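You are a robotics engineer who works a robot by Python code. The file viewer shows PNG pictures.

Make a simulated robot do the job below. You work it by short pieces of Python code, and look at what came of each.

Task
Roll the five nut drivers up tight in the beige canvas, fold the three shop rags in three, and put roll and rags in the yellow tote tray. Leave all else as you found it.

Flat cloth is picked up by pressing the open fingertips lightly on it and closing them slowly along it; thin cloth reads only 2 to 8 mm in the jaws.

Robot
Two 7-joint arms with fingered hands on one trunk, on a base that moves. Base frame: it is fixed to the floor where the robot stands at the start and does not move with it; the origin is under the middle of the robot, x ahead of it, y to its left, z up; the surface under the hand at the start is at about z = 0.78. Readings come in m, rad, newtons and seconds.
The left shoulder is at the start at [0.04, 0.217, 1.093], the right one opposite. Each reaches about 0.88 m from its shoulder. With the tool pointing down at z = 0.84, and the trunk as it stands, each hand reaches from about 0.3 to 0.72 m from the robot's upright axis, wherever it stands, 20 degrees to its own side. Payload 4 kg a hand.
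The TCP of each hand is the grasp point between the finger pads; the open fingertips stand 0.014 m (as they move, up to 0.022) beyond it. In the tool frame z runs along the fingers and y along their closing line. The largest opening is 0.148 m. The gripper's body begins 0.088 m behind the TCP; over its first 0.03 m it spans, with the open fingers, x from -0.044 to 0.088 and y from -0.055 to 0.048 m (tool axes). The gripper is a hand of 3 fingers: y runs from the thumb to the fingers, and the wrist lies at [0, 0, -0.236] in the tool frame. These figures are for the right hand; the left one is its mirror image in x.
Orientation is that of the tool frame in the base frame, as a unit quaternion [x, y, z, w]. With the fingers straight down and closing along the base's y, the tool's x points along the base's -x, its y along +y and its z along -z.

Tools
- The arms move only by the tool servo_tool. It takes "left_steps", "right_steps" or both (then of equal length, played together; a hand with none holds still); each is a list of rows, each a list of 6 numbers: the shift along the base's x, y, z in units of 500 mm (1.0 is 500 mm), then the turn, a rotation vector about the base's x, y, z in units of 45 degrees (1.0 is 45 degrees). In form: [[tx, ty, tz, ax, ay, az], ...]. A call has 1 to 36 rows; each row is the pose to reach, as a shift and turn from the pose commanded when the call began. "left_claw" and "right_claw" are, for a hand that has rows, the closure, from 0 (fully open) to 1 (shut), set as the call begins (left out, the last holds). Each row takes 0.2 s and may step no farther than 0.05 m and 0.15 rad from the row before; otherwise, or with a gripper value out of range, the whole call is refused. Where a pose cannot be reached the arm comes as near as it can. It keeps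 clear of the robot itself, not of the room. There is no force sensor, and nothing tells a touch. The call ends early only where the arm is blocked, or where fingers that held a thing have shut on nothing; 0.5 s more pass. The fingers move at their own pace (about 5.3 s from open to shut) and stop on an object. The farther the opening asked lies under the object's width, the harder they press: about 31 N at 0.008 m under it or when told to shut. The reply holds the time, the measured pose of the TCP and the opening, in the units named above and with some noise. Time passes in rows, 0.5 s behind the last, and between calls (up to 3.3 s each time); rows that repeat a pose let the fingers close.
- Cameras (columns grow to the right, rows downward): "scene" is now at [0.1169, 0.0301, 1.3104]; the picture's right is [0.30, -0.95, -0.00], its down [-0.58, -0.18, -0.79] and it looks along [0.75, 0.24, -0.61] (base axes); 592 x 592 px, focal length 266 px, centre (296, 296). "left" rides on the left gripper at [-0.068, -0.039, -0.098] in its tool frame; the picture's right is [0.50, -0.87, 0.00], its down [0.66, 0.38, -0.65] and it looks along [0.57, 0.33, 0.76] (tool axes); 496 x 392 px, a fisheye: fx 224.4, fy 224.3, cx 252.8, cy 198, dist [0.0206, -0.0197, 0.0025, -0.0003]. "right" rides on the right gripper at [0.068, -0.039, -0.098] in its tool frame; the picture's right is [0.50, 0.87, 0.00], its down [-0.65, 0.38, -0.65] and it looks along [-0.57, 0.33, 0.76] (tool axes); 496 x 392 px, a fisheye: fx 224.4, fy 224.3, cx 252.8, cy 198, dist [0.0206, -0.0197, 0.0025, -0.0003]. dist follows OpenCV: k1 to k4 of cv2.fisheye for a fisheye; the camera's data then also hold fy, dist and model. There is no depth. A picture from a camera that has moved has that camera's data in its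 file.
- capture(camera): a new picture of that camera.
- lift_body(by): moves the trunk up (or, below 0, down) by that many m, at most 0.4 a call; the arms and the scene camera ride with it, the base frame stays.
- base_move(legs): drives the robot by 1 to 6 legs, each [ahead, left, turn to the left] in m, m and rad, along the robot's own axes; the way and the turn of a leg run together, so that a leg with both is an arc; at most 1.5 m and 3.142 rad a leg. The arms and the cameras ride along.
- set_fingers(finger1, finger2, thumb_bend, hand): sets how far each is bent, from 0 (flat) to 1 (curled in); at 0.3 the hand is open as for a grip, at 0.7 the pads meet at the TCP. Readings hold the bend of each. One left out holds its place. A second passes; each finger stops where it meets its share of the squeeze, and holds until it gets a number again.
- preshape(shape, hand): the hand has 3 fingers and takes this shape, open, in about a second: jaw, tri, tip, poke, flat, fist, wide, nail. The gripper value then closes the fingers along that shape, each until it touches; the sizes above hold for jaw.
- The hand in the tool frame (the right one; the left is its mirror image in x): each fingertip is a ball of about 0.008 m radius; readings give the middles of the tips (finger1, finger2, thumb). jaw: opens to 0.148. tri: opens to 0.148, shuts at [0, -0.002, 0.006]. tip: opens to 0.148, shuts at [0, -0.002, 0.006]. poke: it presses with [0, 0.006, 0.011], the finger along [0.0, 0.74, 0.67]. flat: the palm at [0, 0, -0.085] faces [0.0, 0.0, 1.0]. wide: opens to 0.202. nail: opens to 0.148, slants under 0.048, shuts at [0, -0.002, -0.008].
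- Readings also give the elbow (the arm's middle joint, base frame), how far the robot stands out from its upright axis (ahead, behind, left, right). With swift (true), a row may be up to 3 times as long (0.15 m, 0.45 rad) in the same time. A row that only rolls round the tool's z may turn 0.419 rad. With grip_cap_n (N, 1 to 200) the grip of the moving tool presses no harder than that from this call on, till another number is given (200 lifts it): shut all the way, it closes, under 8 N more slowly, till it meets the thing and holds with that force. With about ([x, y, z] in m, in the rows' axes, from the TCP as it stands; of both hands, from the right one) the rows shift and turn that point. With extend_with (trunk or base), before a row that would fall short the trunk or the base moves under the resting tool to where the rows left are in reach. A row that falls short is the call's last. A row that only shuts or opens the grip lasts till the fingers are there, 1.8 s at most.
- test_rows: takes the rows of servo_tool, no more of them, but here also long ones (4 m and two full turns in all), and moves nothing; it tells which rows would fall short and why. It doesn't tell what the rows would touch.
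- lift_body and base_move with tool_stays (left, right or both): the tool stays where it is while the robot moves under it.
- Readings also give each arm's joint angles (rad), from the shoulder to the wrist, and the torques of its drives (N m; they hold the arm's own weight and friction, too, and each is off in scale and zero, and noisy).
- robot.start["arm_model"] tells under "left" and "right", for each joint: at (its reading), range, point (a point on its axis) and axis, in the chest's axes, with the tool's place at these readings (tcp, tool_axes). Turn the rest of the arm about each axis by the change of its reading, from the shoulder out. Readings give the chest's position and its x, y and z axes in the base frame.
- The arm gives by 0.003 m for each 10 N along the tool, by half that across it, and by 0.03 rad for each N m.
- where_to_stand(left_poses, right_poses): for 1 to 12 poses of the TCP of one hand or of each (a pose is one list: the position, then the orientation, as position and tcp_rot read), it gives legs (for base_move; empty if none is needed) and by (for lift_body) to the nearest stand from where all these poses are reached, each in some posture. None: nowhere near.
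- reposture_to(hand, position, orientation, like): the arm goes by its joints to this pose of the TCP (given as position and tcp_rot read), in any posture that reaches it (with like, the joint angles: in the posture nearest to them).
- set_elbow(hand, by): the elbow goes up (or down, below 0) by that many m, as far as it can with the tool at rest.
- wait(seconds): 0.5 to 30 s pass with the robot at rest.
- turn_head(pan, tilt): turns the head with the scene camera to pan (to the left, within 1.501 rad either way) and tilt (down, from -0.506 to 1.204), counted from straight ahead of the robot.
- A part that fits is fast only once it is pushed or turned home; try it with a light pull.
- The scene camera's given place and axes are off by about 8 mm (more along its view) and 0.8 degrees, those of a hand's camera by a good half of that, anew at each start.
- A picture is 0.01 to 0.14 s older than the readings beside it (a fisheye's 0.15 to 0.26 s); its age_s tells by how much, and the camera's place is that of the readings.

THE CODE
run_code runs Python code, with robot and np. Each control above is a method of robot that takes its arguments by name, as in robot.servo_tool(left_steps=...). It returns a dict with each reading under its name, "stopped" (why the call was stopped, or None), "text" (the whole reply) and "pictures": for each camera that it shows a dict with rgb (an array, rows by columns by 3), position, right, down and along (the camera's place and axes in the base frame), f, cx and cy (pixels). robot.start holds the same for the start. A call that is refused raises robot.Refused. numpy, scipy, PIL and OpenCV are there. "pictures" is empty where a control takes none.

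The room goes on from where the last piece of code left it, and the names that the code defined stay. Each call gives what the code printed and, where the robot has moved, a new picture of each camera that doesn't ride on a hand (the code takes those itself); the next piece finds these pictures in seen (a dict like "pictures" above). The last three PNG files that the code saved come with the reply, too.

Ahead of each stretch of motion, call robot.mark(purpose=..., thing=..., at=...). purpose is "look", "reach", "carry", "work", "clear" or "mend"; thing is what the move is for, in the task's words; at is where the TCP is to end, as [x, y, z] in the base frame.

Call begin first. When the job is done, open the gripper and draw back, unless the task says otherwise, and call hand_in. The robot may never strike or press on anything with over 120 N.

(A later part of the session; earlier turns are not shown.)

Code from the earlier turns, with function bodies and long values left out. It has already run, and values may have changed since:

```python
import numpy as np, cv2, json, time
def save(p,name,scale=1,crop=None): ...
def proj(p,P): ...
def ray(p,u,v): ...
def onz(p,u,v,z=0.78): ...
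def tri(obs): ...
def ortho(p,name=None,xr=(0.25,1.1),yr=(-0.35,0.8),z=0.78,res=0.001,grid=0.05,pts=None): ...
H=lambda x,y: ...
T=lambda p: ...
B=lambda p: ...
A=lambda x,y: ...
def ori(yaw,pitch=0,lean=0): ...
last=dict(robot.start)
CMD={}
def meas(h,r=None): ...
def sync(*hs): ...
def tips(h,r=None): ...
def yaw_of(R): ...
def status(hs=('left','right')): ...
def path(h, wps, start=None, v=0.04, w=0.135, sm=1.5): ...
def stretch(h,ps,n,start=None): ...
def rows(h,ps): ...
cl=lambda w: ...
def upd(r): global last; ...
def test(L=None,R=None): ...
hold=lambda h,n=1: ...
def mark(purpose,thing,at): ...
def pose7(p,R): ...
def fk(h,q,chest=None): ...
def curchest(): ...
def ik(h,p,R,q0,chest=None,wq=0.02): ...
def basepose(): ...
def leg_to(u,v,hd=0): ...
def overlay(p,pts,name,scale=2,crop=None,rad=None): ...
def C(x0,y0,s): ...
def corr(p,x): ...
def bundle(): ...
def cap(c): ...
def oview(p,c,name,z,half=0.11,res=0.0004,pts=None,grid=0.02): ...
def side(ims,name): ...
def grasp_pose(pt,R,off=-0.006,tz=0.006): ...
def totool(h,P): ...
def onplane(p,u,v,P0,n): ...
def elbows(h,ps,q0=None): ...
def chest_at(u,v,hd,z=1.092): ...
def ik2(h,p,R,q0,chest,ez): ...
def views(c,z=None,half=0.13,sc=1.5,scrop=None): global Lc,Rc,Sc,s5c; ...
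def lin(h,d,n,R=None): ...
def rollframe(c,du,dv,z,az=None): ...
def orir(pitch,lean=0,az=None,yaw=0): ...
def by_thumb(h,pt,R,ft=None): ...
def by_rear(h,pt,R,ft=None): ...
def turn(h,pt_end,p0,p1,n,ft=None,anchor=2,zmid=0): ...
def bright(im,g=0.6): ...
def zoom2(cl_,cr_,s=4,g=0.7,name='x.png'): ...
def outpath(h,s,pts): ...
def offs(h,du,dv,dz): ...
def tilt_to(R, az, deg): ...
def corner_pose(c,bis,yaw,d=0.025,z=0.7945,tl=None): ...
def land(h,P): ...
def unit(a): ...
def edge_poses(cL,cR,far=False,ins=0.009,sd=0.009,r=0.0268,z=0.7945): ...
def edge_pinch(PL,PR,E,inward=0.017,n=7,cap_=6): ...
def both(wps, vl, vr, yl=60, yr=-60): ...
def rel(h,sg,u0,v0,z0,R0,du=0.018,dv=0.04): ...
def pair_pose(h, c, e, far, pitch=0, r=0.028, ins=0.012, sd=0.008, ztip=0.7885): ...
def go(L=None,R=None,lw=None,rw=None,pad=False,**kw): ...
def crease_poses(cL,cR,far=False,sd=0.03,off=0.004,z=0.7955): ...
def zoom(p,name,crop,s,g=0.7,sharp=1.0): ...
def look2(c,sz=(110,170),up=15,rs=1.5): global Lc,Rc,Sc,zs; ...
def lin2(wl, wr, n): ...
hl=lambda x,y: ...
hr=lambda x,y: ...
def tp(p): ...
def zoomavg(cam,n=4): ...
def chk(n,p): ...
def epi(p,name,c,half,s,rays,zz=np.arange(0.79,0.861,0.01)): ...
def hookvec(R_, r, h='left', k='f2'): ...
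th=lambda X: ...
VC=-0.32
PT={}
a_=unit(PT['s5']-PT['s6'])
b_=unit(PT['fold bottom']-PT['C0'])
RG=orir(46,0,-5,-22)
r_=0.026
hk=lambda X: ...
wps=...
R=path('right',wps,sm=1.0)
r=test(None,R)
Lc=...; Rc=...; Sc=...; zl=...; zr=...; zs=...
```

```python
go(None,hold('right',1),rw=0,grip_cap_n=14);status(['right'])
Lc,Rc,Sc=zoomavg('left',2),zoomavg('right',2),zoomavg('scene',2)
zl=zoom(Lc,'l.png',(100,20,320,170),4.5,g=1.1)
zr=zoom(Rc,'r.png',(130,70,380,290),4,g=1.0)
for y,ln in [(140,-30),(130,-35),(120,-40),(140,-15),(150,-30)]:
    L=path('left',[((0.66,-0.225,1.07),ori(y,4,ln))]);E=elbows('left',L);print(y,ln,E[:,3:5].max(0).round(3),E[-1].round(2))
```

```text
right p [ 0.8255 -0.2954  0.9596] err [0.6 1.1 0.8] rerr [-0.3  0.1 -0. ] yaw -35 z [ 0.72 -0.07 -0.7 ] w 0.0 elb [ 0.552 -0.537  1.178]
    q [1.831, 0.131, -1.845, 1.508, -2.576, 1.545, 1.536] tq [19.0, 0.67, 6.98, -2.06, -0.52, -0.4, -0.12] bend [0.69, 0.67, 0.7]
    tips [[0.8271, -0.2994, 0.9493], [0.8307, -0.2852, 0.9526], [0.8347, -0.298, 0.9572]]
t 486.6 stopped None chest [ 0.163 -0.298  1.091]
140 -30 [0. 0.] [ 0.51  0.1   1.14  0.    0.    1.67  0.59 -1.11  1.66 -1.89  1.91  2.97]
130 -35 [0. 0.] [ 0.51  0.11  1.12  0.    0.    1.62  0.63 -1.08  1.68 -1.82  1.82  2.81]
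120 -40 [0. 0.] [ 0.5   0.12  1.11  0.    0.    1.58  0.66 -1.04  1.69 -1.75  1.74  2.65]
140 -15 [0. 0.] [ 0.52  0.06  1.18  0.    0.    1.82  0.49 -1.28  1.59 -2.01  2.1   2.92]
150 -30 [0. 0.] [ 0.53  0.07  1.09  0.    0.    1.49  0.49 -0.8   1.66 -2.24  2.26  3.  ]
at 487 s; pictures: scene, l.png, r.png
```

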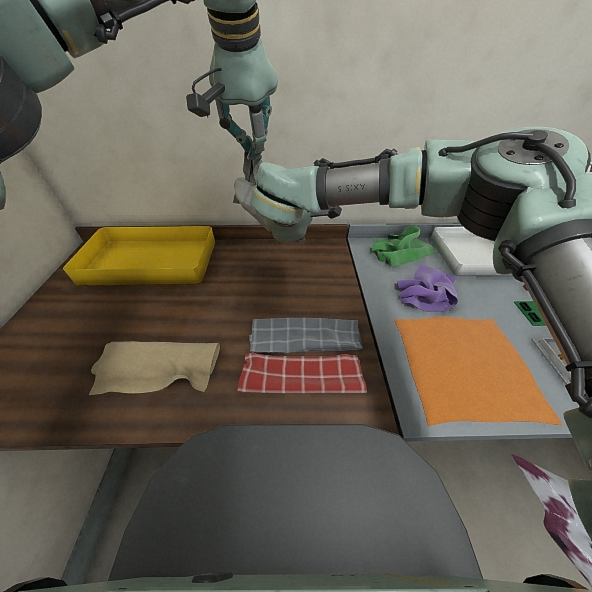

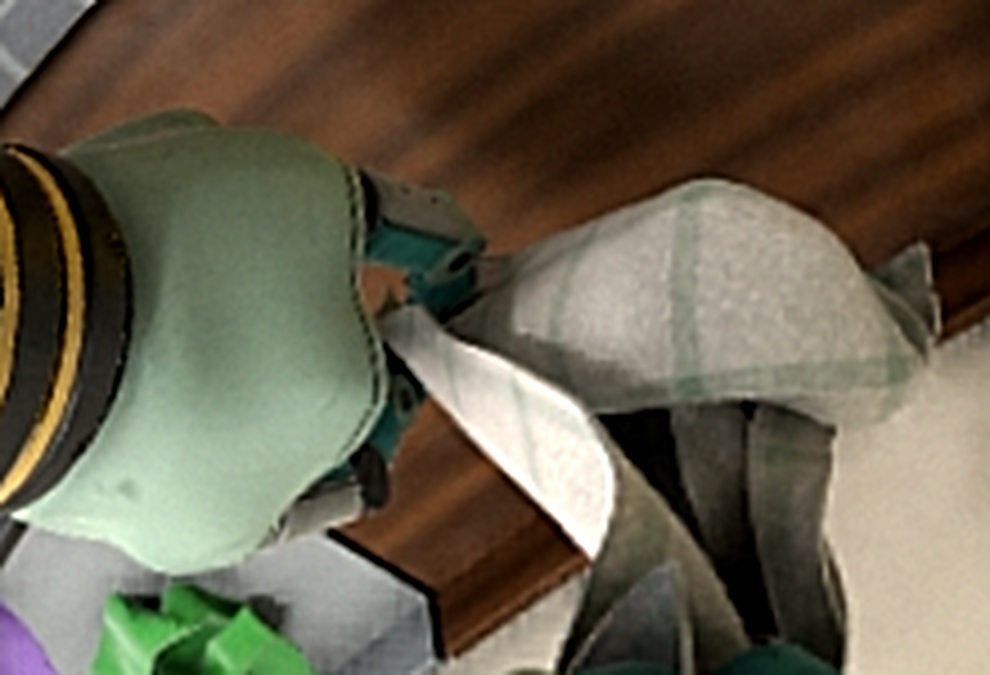

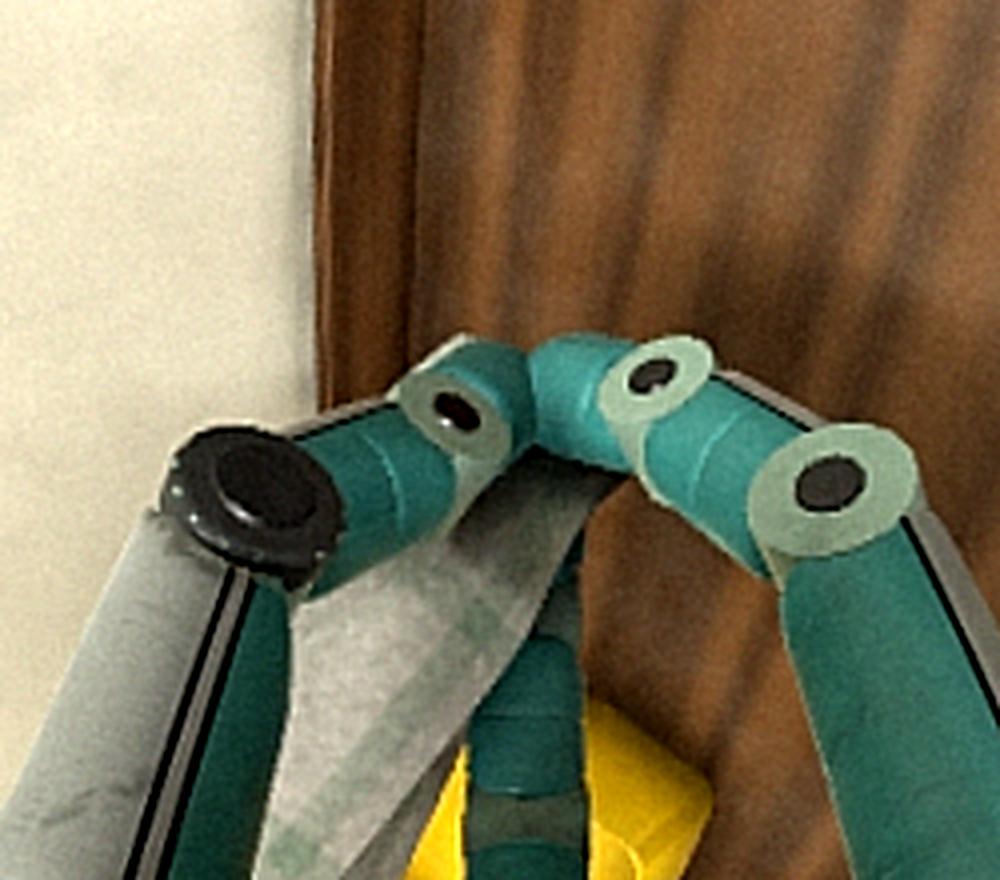

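```python
plf=np.array([0.655,VC+0.096,1.075]);prf=np.array([0.655,VC-0.096,1.075])
mark('work','white rag, spread it',plf)
L,R=lin2([((0.785,-0.228,1.14),ori(90,22,-2)),((0.735,-0.222,1.125),ori(110,14,-12)),(plf,ori(132,2,-28))],
         [((0.80,-0.315,0.975),orir(42,0,-3,-18)),((0.74,-0.385,1.03),orir(24,0,0,4)),(prf,ori(30,0))],[2.5,5,6])
print([round(float(np.linalg.norm(a[0]-b[0])),3) for a,b in zip(L,R)]);r=test(L,R)
if 'every row' in r['text']:
    go(L,R);status(['left','right']);look2([0.655,VC,1.075],(200,170),30)
```

```text
[0.202, 0.197, 0.191, 0.185, 0.182, 0.181, 0.182, 0.185, 0.186, 0.185, 0.184, 0.184, 0.185, 0.188, 0.191, 0.192]
every row is in reach
left fingertips at the last pose, as now bent (base frame): [[0.694, 0.052, 1.071], [0.698, 0.061, 1.069], [0.683, 0.061, 1.066]]
right fingertips at the last pose, as now bent (base frame): [[0.77, -0.121, 1.068], [0.757, -0.114, 1.068], [0.77, -0.11, 1.068]]
left p [ 0.6549 -0.223   1.075 ] err [-0.1  1.   0. ] rerr [ 0.2  0.4 -0.3] yaw 135 z [ 0.02 -0.47 -0.88] w 0.0 elb [0.514 0.094 1.152]
    q [1.721, 0.583, -1.15, 1.641, -1.857, 1.955, 2.834] tq [14.75, 0.93, 7.16, -2.12, -0.16, -0.05, -0.05] bend [0.7, 0.7, 0.7]
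    tips [[0.6556, -0.2322, 1.0708], [0.6631, -0.226, 1.069], [0.649, -0.2206, 1.0653]]
right p [ 0.6552 -0.4149  1.0761] err [0.2 1.1 1.1] rerr [ 0.  -0.2 -0.1] yaw 30 z [ 0.  0. -1.] w 0.0 elb [ 0.48  -0.637  1.288]
    q [2.197, 0.414, -1.85, 1.504, -1.653, 1.96, -0.147] tq [17.47, -0.69, 5.77, -2.85, 0.15, 0.0, -0.13] bend [0.69, 0.67, 0.7]
    tips [[0.6545, -0.422, 1.0675], [0.6458, -0.4094, 1.0685], [0.659, -0.4129, 1.0683]]
t 490.3 stopped None chest [ 0.162 -0.298  1.091]
at 490 s; pictures: scene, s.png, h.png
```

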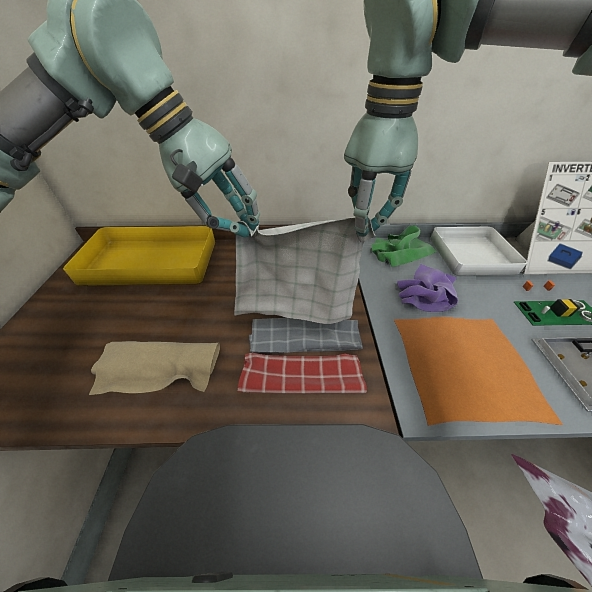

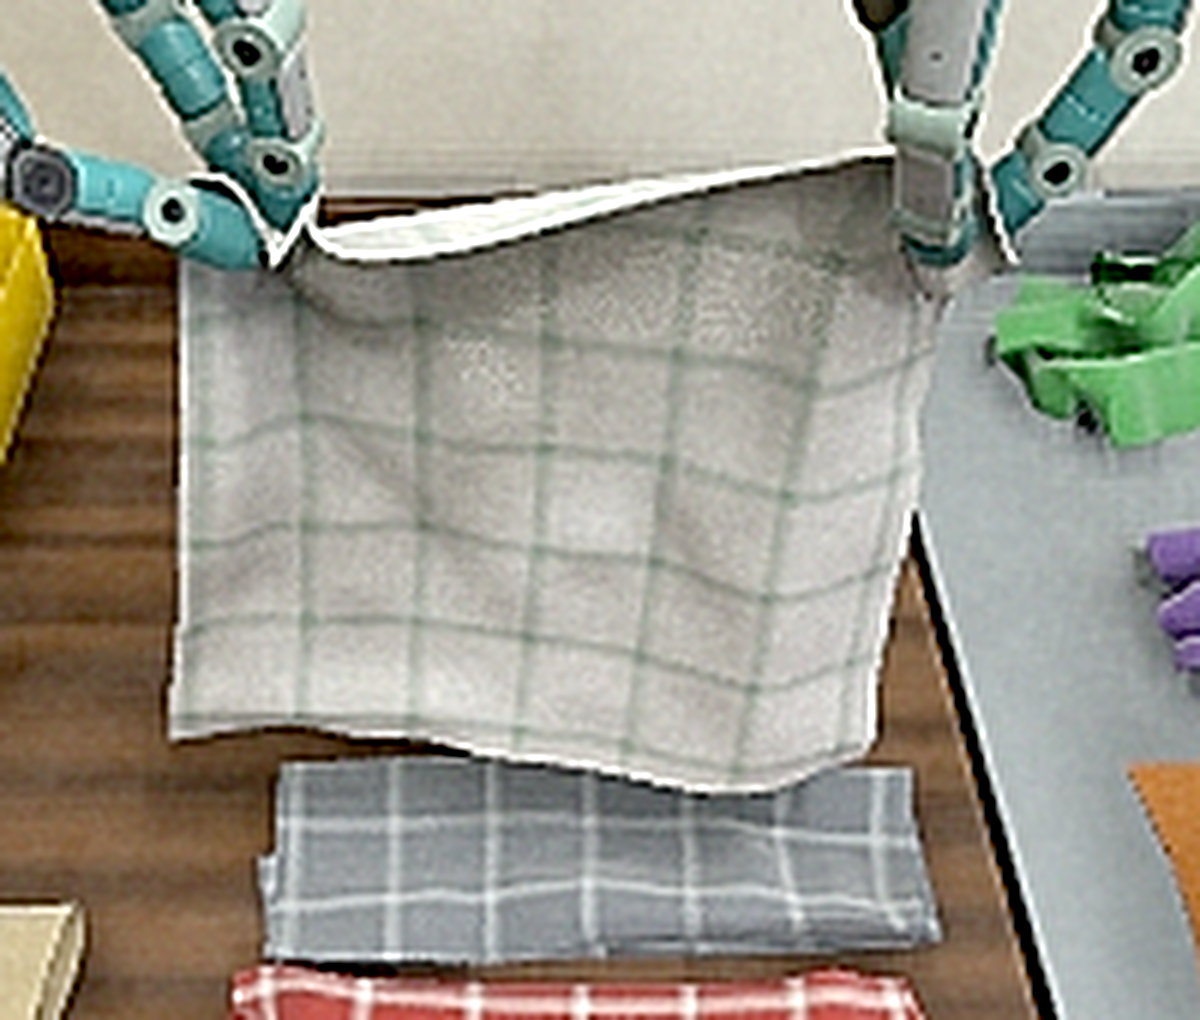

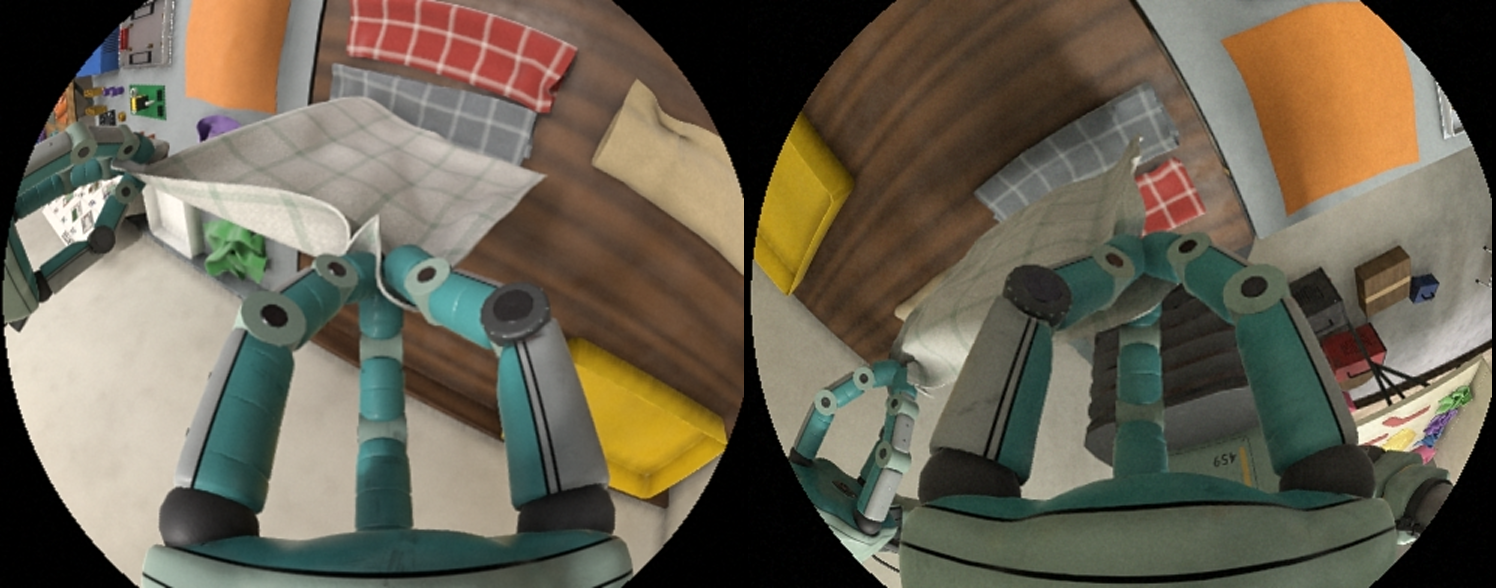

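```python
vl,vr=VC+0.097,VC-0.097
mark('work','white rag, lay it flat',[0.865,vl,0.816])
L=path('left',[((0.672,vl,1.03),ori(126,4,-24),0.022),((0.77,vl,0.92),ori(115,12,-18),0.025),((0.845,vl,0.842),ori(108,20,-13),0.02),((0.865,vl,0.818),ori(105,22,-12),0.015)])
R=path('right',[((0.672,vr,1.03),ori(30,2),0.022),((0.77,vr,0.92),ori(30,12),0.025),((0.845,vr,0.842),ori(30,22),0.02),((0.865,vr,0.817),ori(30,25),0.015)])
r=test(L,R);print(len(L),elbows('left',L)[-1].round(2))
if 'every row' in r['text']:
    go(L,R);status(['left','right']);views([0.74,VC],0.79)
    ortho(Sc,'o.png',xr=(0.56,0.94),yr=(-0.52,-0.12),z=0.785,res=0.0005,grid=0.02)
```

```text
every row is in reach
left fingertips at the last pose, as now bent (base frame): [[0.884, 0.14, 0.811], [0.891, 0.146, 0.815], [0.879, 0.154, 0.809]]
right fingertips at the last pose, as now bent (base frame): [[0.965, -0.035, 0.81], [0.952, -0.027, 0.806], [0.965, -0.025, 0.812]]
18 [ 0.55 -0.01  1.04  0.    0.    1.41  0.29 -1.44  1.03 -2.23  1.35  2.17]
left p [ 0.8646 -0.2226  0.8183] err [-0.4  0.4  0.3] rerr [ 0.1  0.4 -0.1] yaw 100 z [ 0.36 -0.21 -0.91] w 0.0 elb [ 0.552 -0.003  1.041]
    q [1.417, 0.304, -1.442, 1.073, -2.239, 1.363, 2.192] tq [18.77, 1.45, 6.88, -0.63, -0.61, -0.39, 0.02] bend [0.7, 0.7, 0.7]
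    tips [[0.8649, -0.2299, 0.8113], [0.8735, -0.2274, 0.8154], [0.8654, -0.2156, 0.809]]
right p [ 0.8658 -0.4165  0.8175] err [0.8 0.5 0.5] rerr [-0.3 -0.3 -0.1] yaw 33 z [ 0.43 -0.01 -0.9 ] w 0.0 elb [ 0.555 -0.592  1.102]
    q [1.625, 0.284, -1.899, 1.145, -2.105, 1.211, 0.117] tq [21.31, 0.2, 5.91, -1.55, -0.23, -0.44, 0.02] bend [0.69, 0.67, 0.7]
    tips [[0.8688, -0.4237, 0.8095], [0.8605, -0.411, 0.8066], [0.8731, -0.414, 0.812]]
t 495.1 stopped None chest [ 0.163 -0.299  1.091]
at 495 s; pictures: scene, h.png, s.png, o.png
```

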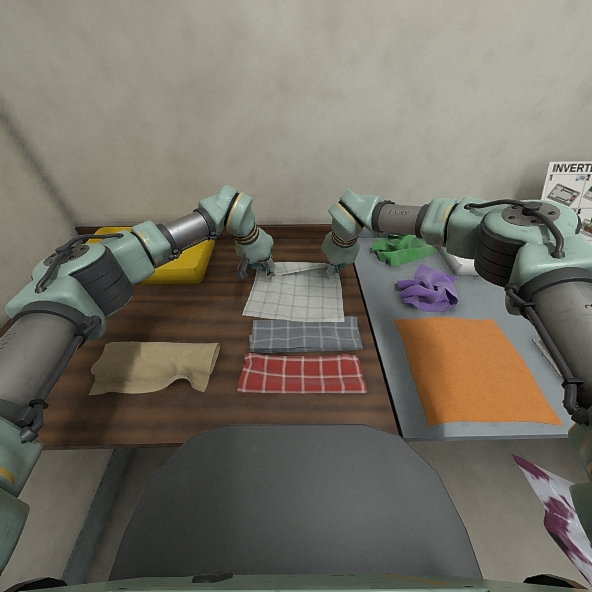

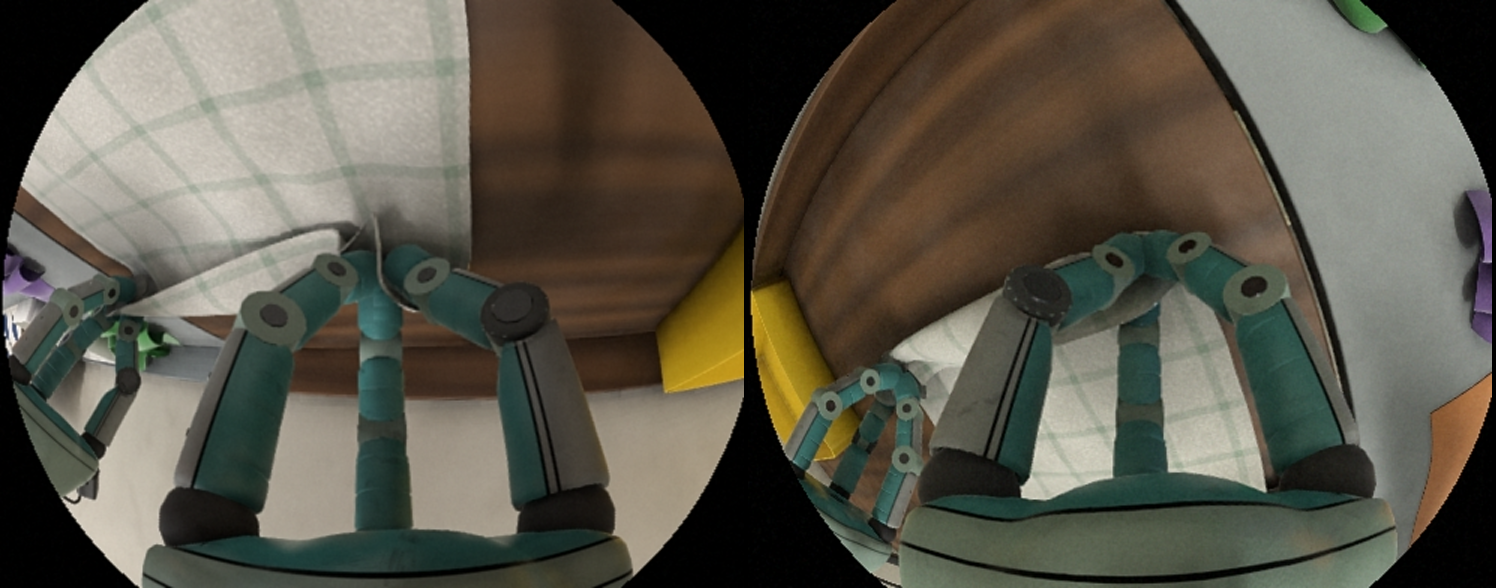

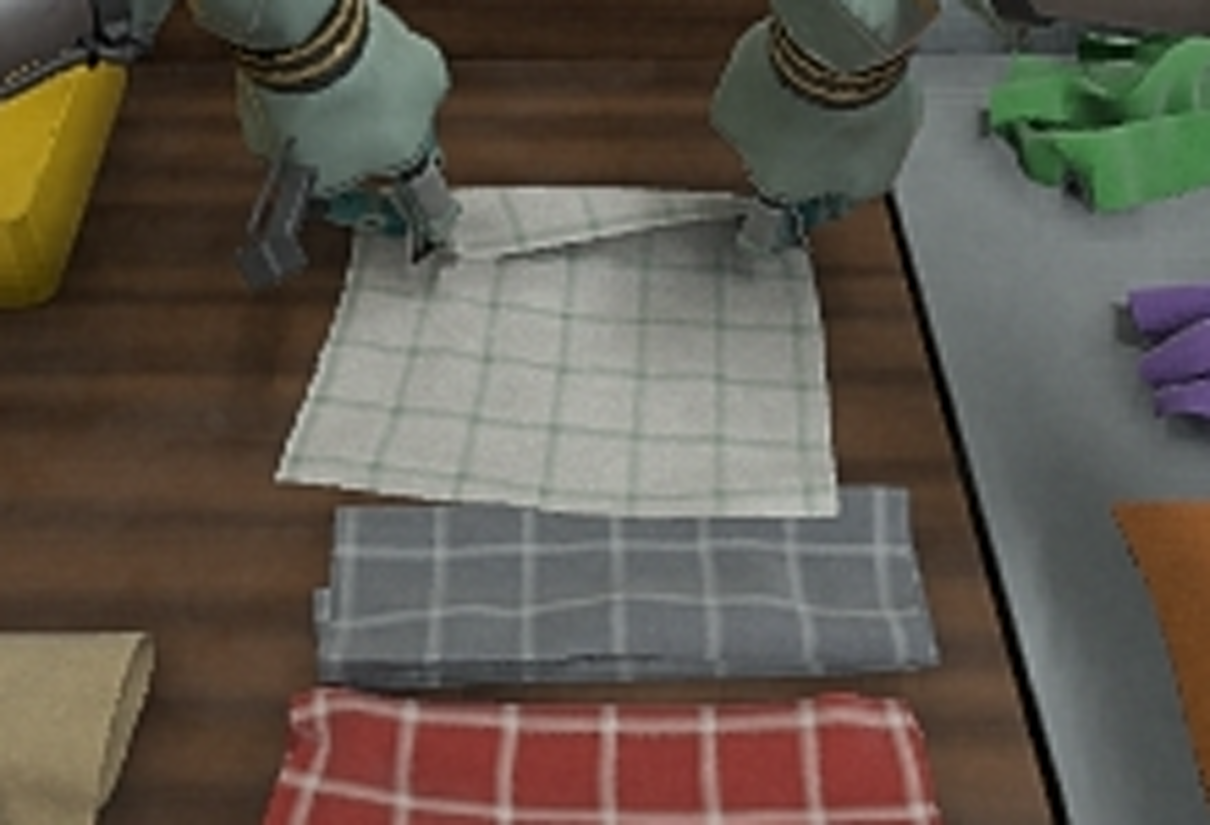

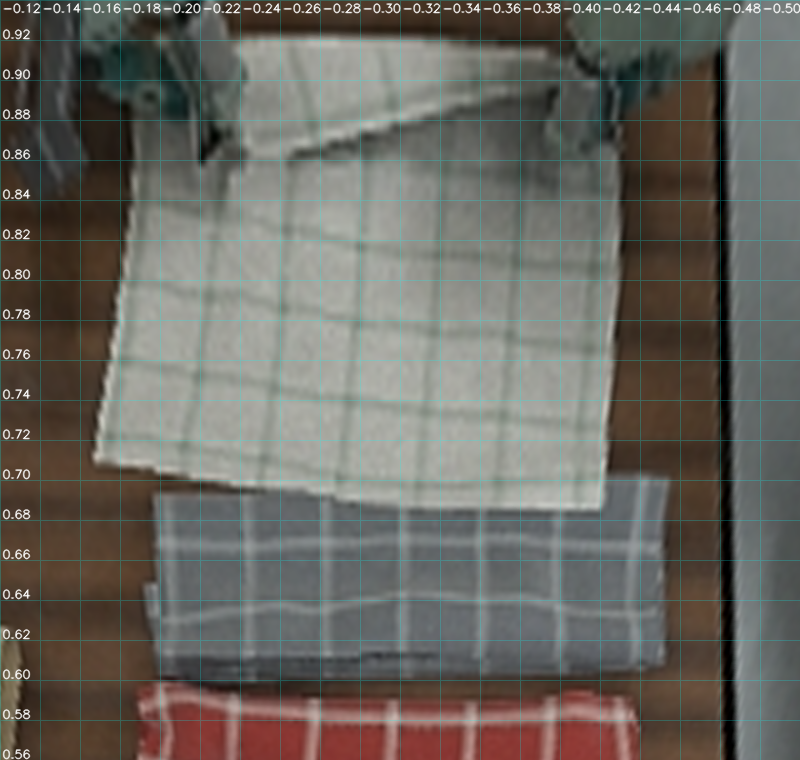

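```python
mark('work','white rag, fold the first third',[0.808,-0.208,0.813])
L=path('left',[((0.855,-0.221,0.832),ori(104,24,-12),0.009),((0.836,-0.216,0.836),ori(103,26,-11),0.009),((0.818,-0.211,0.826),ori(102,28,-10),0.009),((0.807,-0.208,0.813),ori(100,28,-10),0.008)])
R=path('right',[((0.852,-0.415,0.833),ori(30,30),0.012),((0.825,-0.41,0.839),ori(30,36),0.012),((0.80,-0.405,0.828),ori(28,40),0.012),((0.785,-0.402,0.812),ori(27,40),0.010)])
r=test(L,R);print(len(L),len(R))
if 'every row' in r['text']:
    go(L,R);status(['left','right']);views([0.76,VC+0.02],0.79)
    ortho(Sc,'o.png',xr=(0.56,0.94),yr=(-0.52,-0.12),z=0.785,res=0.0005,grid=0.02)
```

```text
every row is in reach
left fingertips at the last pose, as now bent (base frame): [[0.825, 0.131, 0.806], [0.832, 0.136, 0.811], [0.821, 0.145, 0.805]]
right fingertips at the last pose, as now bent (base frame): [[0.888, -0.053, 0.806], [0.876, -0.044, 0.8], [0.888, -0.043, 0.809]]
11 11
left p [ 0.8066 -0.207   0.813 ] err [-0.4  1.   0. ] rerr [ 0.1  0.3 -0.2] yaw 94 z [ 0.46 -0.17 -0.87] w 0.0 elb [0.531 0.06  1.034]
    q [1.388, 0.487, -1.504, 1.541, -2.473, 1.37, 2.445] tq [17.5, 0.81, 7.63, -1.42, -0.78, -0.05, 0.06] bend [0.7, 0.7, 0.7]
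    tips [[0.8073, -0.2139, 0.8056], [0.8155, -0.2123, 0.8108], [0.809, -0.1996, 0.8044]]
right p [ 0.7852 -0.401   0.8122] err [0.2 1.  0.2] rerr [-0.1 -0.   0.1] yaw 34 z [ 0.64 -0.   -0.77] w 0.0 elb [ 0.539 -0.642  1.107]
    q [1.648, 0.422, -2.005, 1.775, -2.731, 1.314, 0.834] tq [18.56, 0.61, 5.75, -0.78, -0.39, -0.07, -0.1] bend [0.69, 0.67, 0.7]
    tips [[0.7899, -0.4081, 0.8049], [0.7831, -0.395, 0.8005], [0.7937, -0.3987, 0.8088]]
t 498.4 stopped None chest [ 0.163 -0.298  1.092]
at 498 s; pictures: scene, h.png, s.png, o.png
```

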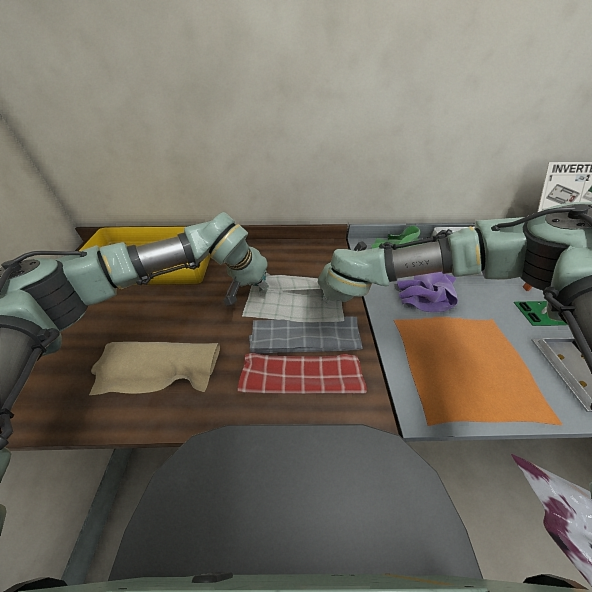

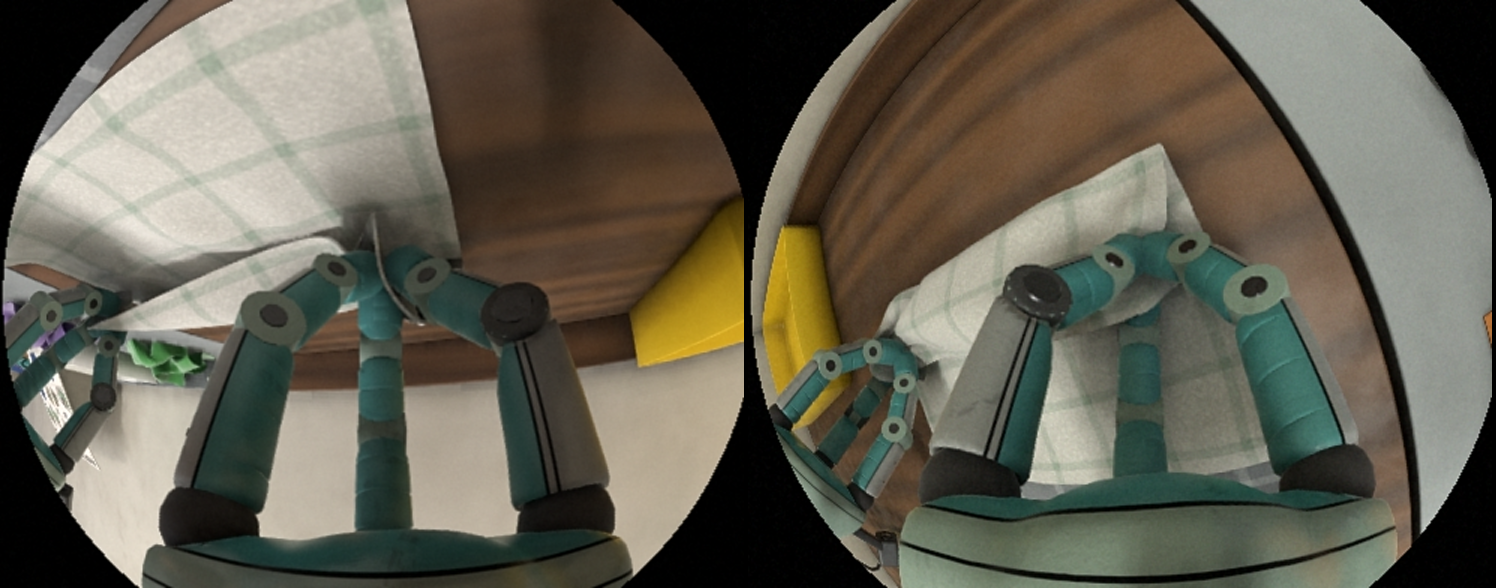

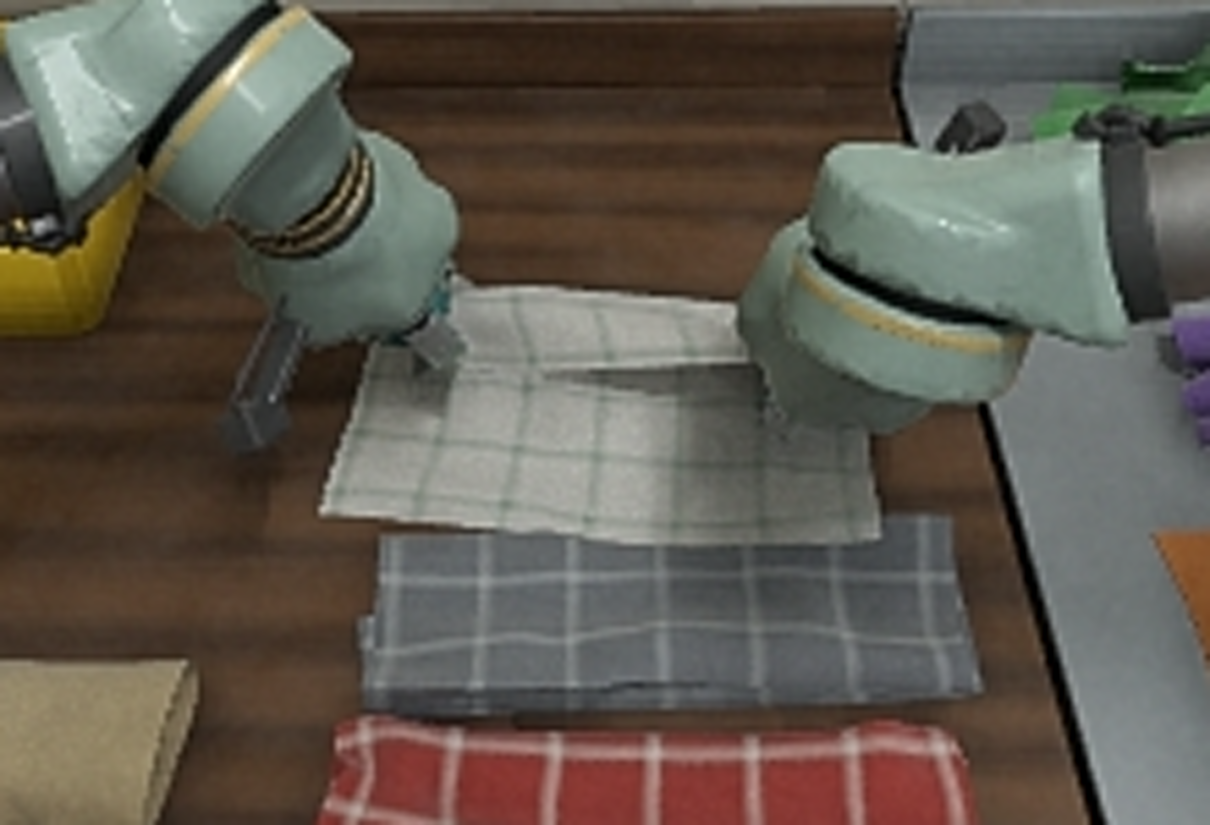

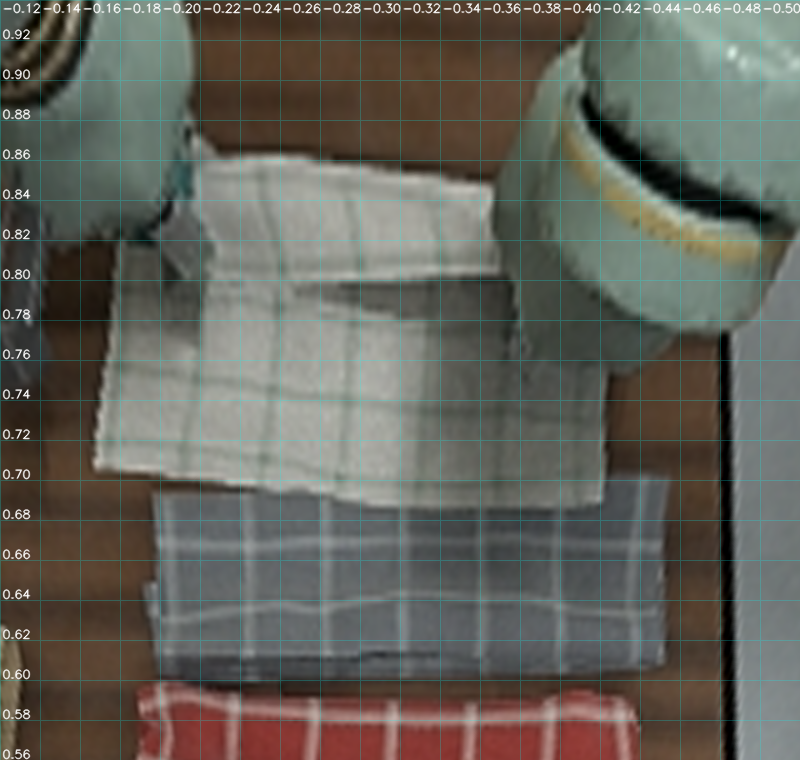

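```python
mark('clear','white rag',[0.83,-0.205,0.855])
pL,pR=CMD['left'][0].copy(),CMD['right'][0].copy()
L=[(pL+np.array([-0.001,0.002,0.0005])*i,ori(100,28-0.5*i,-10)) for i in range(1,5)]
R=[(pR+np.array([-0.002,-0.0015,0.001])*i,ori(27,40-1.0*i)) for i in range(1,5)]
L+=path('left',[(pL+[-0.012,0.05,0.008],ori(95,22,-8),0.013),(pL+[0.0,0.05,0.04],ori(75,12,-4),0.018),((0.835,-0.205,0.855),ori(54,5),0.02)],start=L[-1],w=0.135)
R+=path('right',[(pR+[-0.038,-0.03,0.010],ori(22,28),0.014),(pR+[-0.02,-0.035,0.045],ori(-12,12),0.02),((0.825,-0.40,0.855),ori(-65,3),0.02)],start=R[-1],w=0.135)
r=test(L,R);print(len(L),len(R))
if 'every row' in r['text']:
    go(L,R,lw=0.04,rw=0.04);status(['left','right']);views([0.76,VC+0.02],0.79)
    ortho(Sc,'o.png',xr=(0.56,0.94),yr=(-0.52,-0.12),z=0.785,res=0.0005,grid=0.02)
```

```text
every row is in reach
left fingertips at the last pose, as now bent (base frame): [[0.842, 0.147, 0.847], [0.852, 0.145, 0.848], [0.849, 0.16, 0.849]]
right fingertips at the last pose, as now bent (base frame): [[0.91, -0.032, 0.847], [0.919, -0.019, 0.848], [0.921, -0.034, 0.848]]
15 21
left p [ 0.8357 -0.205   0.8548] err [ 0.7  0.  -0.2] rerr [0.1 0.2 0. ] yaw 54 z [ 0.08  0.   -1.  ] w 0.041 elb [ 0.564 -0.072  1.108]
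    q [1.625, 0.113, -1.738, 0.723, -1.995, 1.721, 1.026] tq [19.1, 1.63, 5.28, -2.72, -0.45, -0.05, -0.1] bend [0.59, 0.59, 0.59]
    tips [[0.8086, -0.2021, 0.8476], [0.8477, -0.23, 0.8498], [0.8527, -0.1821, 0.8506]]
right p [ 0.8254 -0.399   0.8552] err [0.4 1.  0.2] rerr [-0.1  0.4  0. ] yaw -65 z [ 0.05 -0.   -1.  ] w 0.0411 elb [ 0.561 -0.53   1.109]
    q [1.63, 0.117, -1.745, 0.731, -1.983, 1.758, 1.19] tq [22.41, 0.89, 4.77, -0.85, 0.0, -0.18, 0.02] bend [0.6, 0.59, 0.59]
    tips [[0.7976, -0.3966, 0.8485], [0.8425, -0.3756, 0.8492], [0.8376, -0.4243, 0.85]]
t 504.0 stopped None chest [ 0.164 -0.299  1.092]
at 504 s; pictures: scene, h.png, s.png, o.png
```

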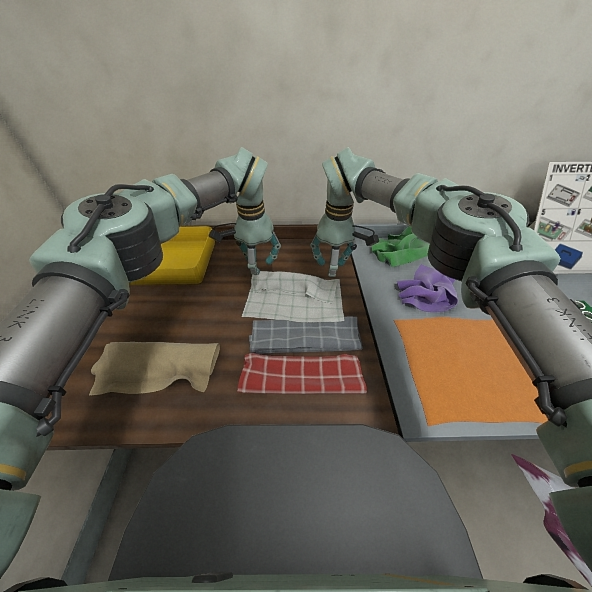

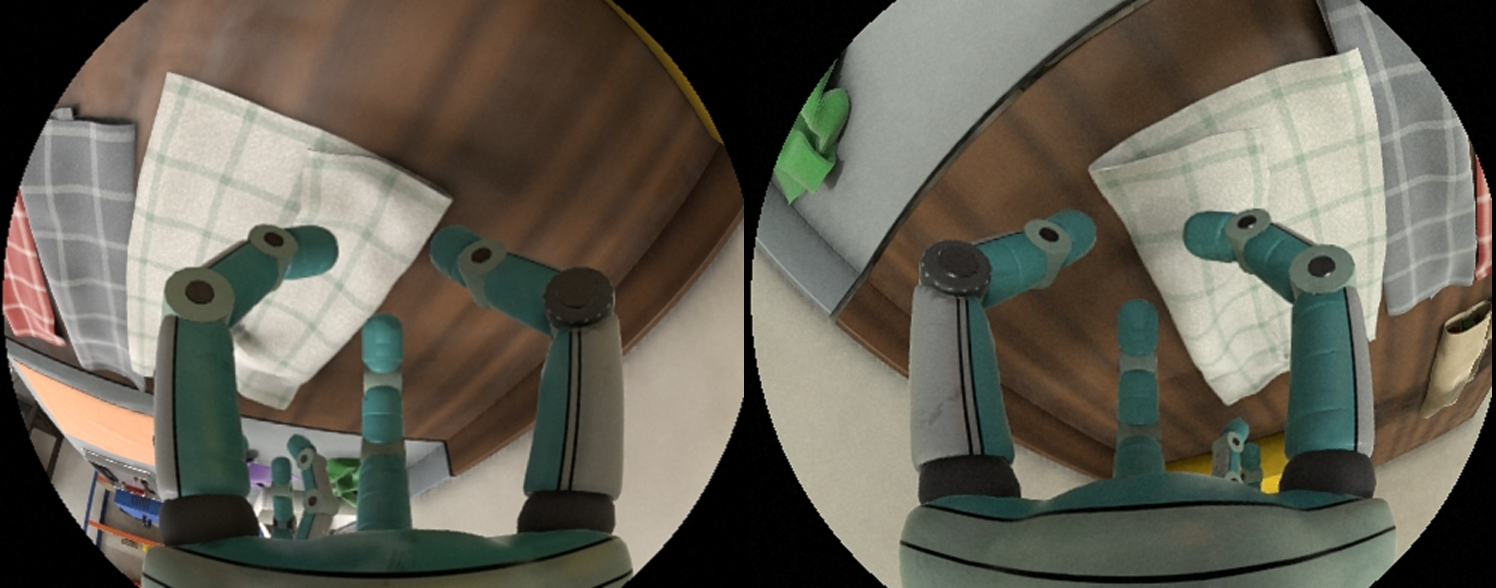

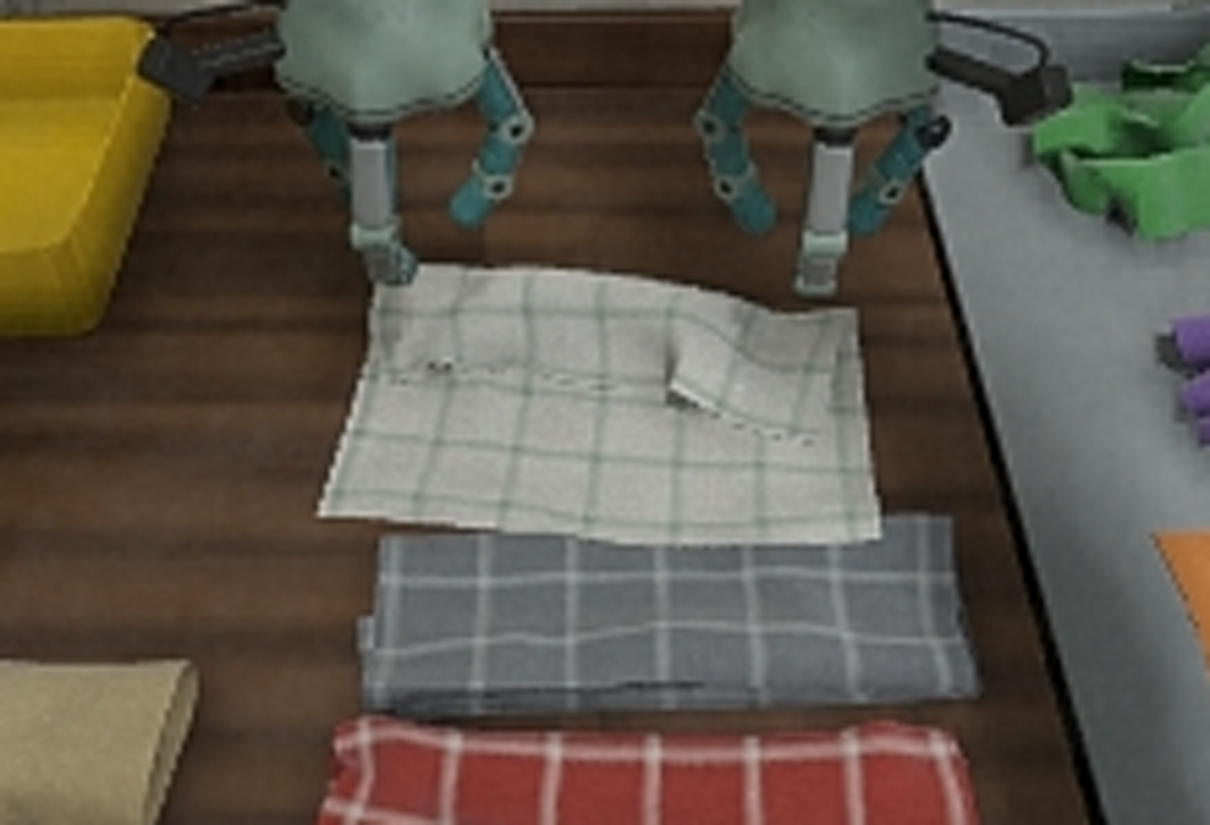

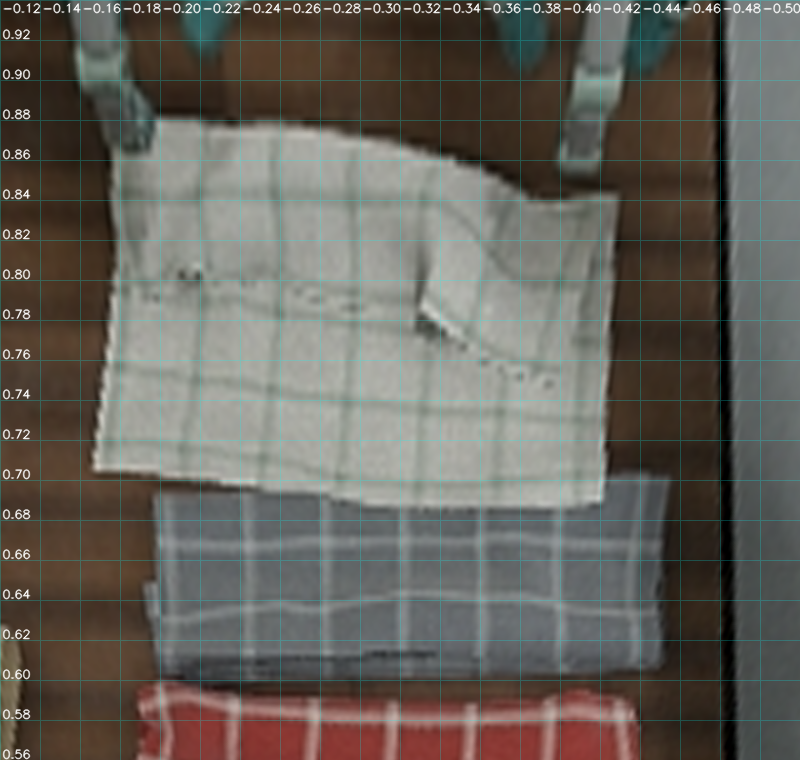

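```python
print(basepose());print(last['text'][-1500:])
Lc,Rc,Sc=zoomavg('left',2),zoomavg('right',2),zoomavg('scene',2)
oview(Lc,[0.84,-0.21],'l.png',0.787,0.07,0.0002);oview(Rc,[0.81,-0.39],'r.png',0.787,0.07,0.0002)
```

```text
(array([ 0.1583, -0.297 ]), np.float64(-0.005133691226644754))
clock: 504.0
left_position: [0.8471, 0.1512, 0.8548]
left_tcp_rot: [0.994, -0.105, 0.036, -0.022]
left_gripper_width: 0.041
left_shape: jaw
left_bend: [0.59, 0.59, 0.59]
left_fingertips: [[-0.024, 0.0139, 0.0049], [0.024, 0.0135, 0.0059], [0.0, -0.0282, 0.0057]]
left_joint angles: [1.625, 0.113, -1.738, 0.723, -1.995, 1.721, 1.026]
left_joint torques: [19.1, 1.63, 5.28, -2.72, -0.45, -0.05, -0.1]
left_elbow: [0.545, 0.163, 1.108]
right_position: [0.9163, -0.0304, 0.8552]
right_tcp_rot: [-0.414, 0.91, -0.001, 0.023]
right_gripper_width: 0.0411
right_shape: jaw
right_bend: [0.6, 0.59, 0.59]
right_fingertips: [[0.0244, 0.0141, 0.0054], [-0.0251, 0.0141, 0.0067], [-0.0001, -0.0279, 0.0058]]
right_joint angles: [1.63, 0.117, -1.745, 0.731, -1.983, 1.758, 1.19]
right_joint torques: [22.41, 0.89, 4.77, -0.85, 0.0, -0.18, 0.02]
right_elbow: [0.728, -0.257, 1.109]
left joints allow a turn about the tool's z of: [4.014, -2.094]
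right joints allow a turn about the tool's z of: [1.92, -4.189]
trunk travel left (down, up): [-0.263, 0.243]
robot x, y, heading: [0.265, -0.2074, 0.412]
stands out: [0.72, 0.28, 0.3, 0.3]
chest position: [0.2706, -0.2067, 1.0922]
chest axes: [[0.9164, 0.4002, -0.0059], [-0.4002, 0.9164, 0.0], [0.0055, 0.0023, 1.0]]
head pan, tilt: [0.0, 0.801]
at 504 s; pictures: l.png, r.png
```

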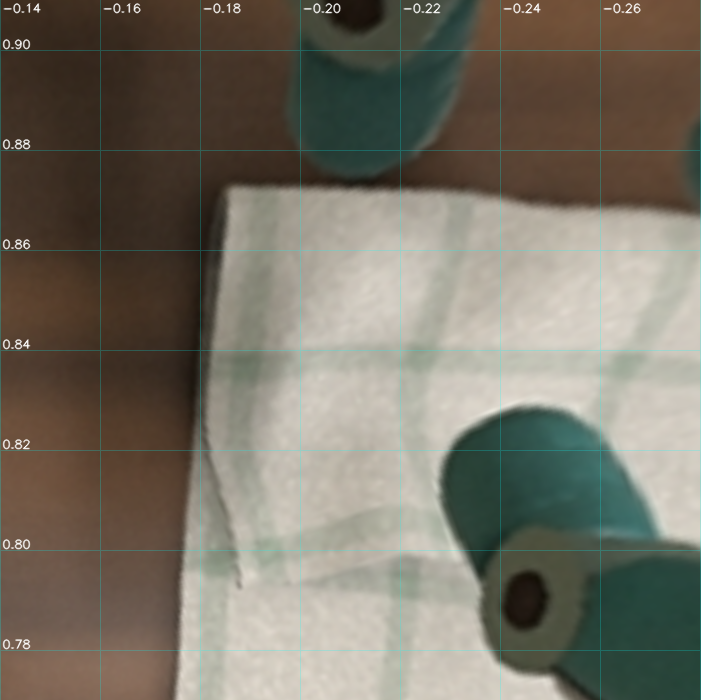

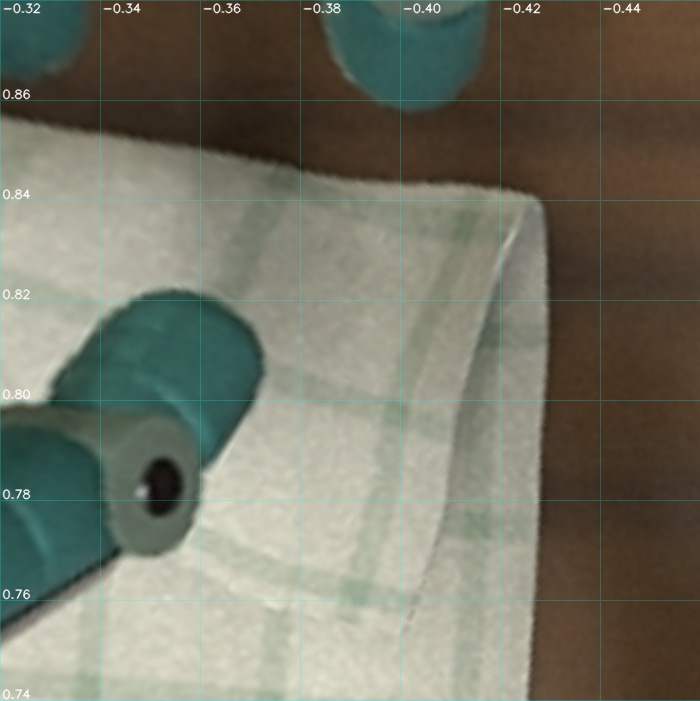

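```python
def shoulder(h,u,v,hd,z=1.092):
    c,R=chest_at(u,v,hd,z);return c+R@[0.04,0.217 if h=='left' else -0.217,0]
for h in('left','right'):
    p,R_=meas(h);w=p+R_.apply([0,0,-0.236]);print(h,np.linalg.norm(w-shoulder(h,0.1583,-0.297,-0.3)),last[h+'_joint angles'][3])
for hd in (-0.3,-3,-4,-5,-6):
  for bu in (0.1583,0.165):
    o=[]
    for h,P in(('left',[0.868,-0.209,0.796]),('right',[0.839,-0.401,0.796])):
        for pit in np.arange(0,15,0.5):
            w=np.array(P)+ori(0,pit).apply([0,0,-0.236])
            if np.linalg.norm(w-shoulder(h,bu,-0.297,hd))<0.641: break
        o.append(pit)
    print(hd,bu,o)
```

```text
left 0.6238106611552566 0.723
right 0.6225247064934036 0.731
-0.3 0.1583 [np.float64(9.5), np.float64(2.0)]
-0.3 0.165 [np.float64(8.0), np.float64(0.5)]
-3 0.1583 [np.float64(7.0), np.float64(5.0)]
-3 0.165 [np.float64(5.5), np.float64(3.0)]
-4 0.1583 [np.float64(6.0), np.float64(6.0)]
-4 0.165 [np.float64(4.5), np.float64(4.0)]
-5 0.1583 [np.float64(5.0), np.float64(6.5)]
-5 0.165 [np.float64(3.5), np.float64(5.0)]
-6 0.1583 [np.float64(4.0), np.float64(7.5)]
-6 0.165 [np.float64(2.5), np.float64(6.0)]
at 504 s; pictures: none, as the robot has not moved
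```

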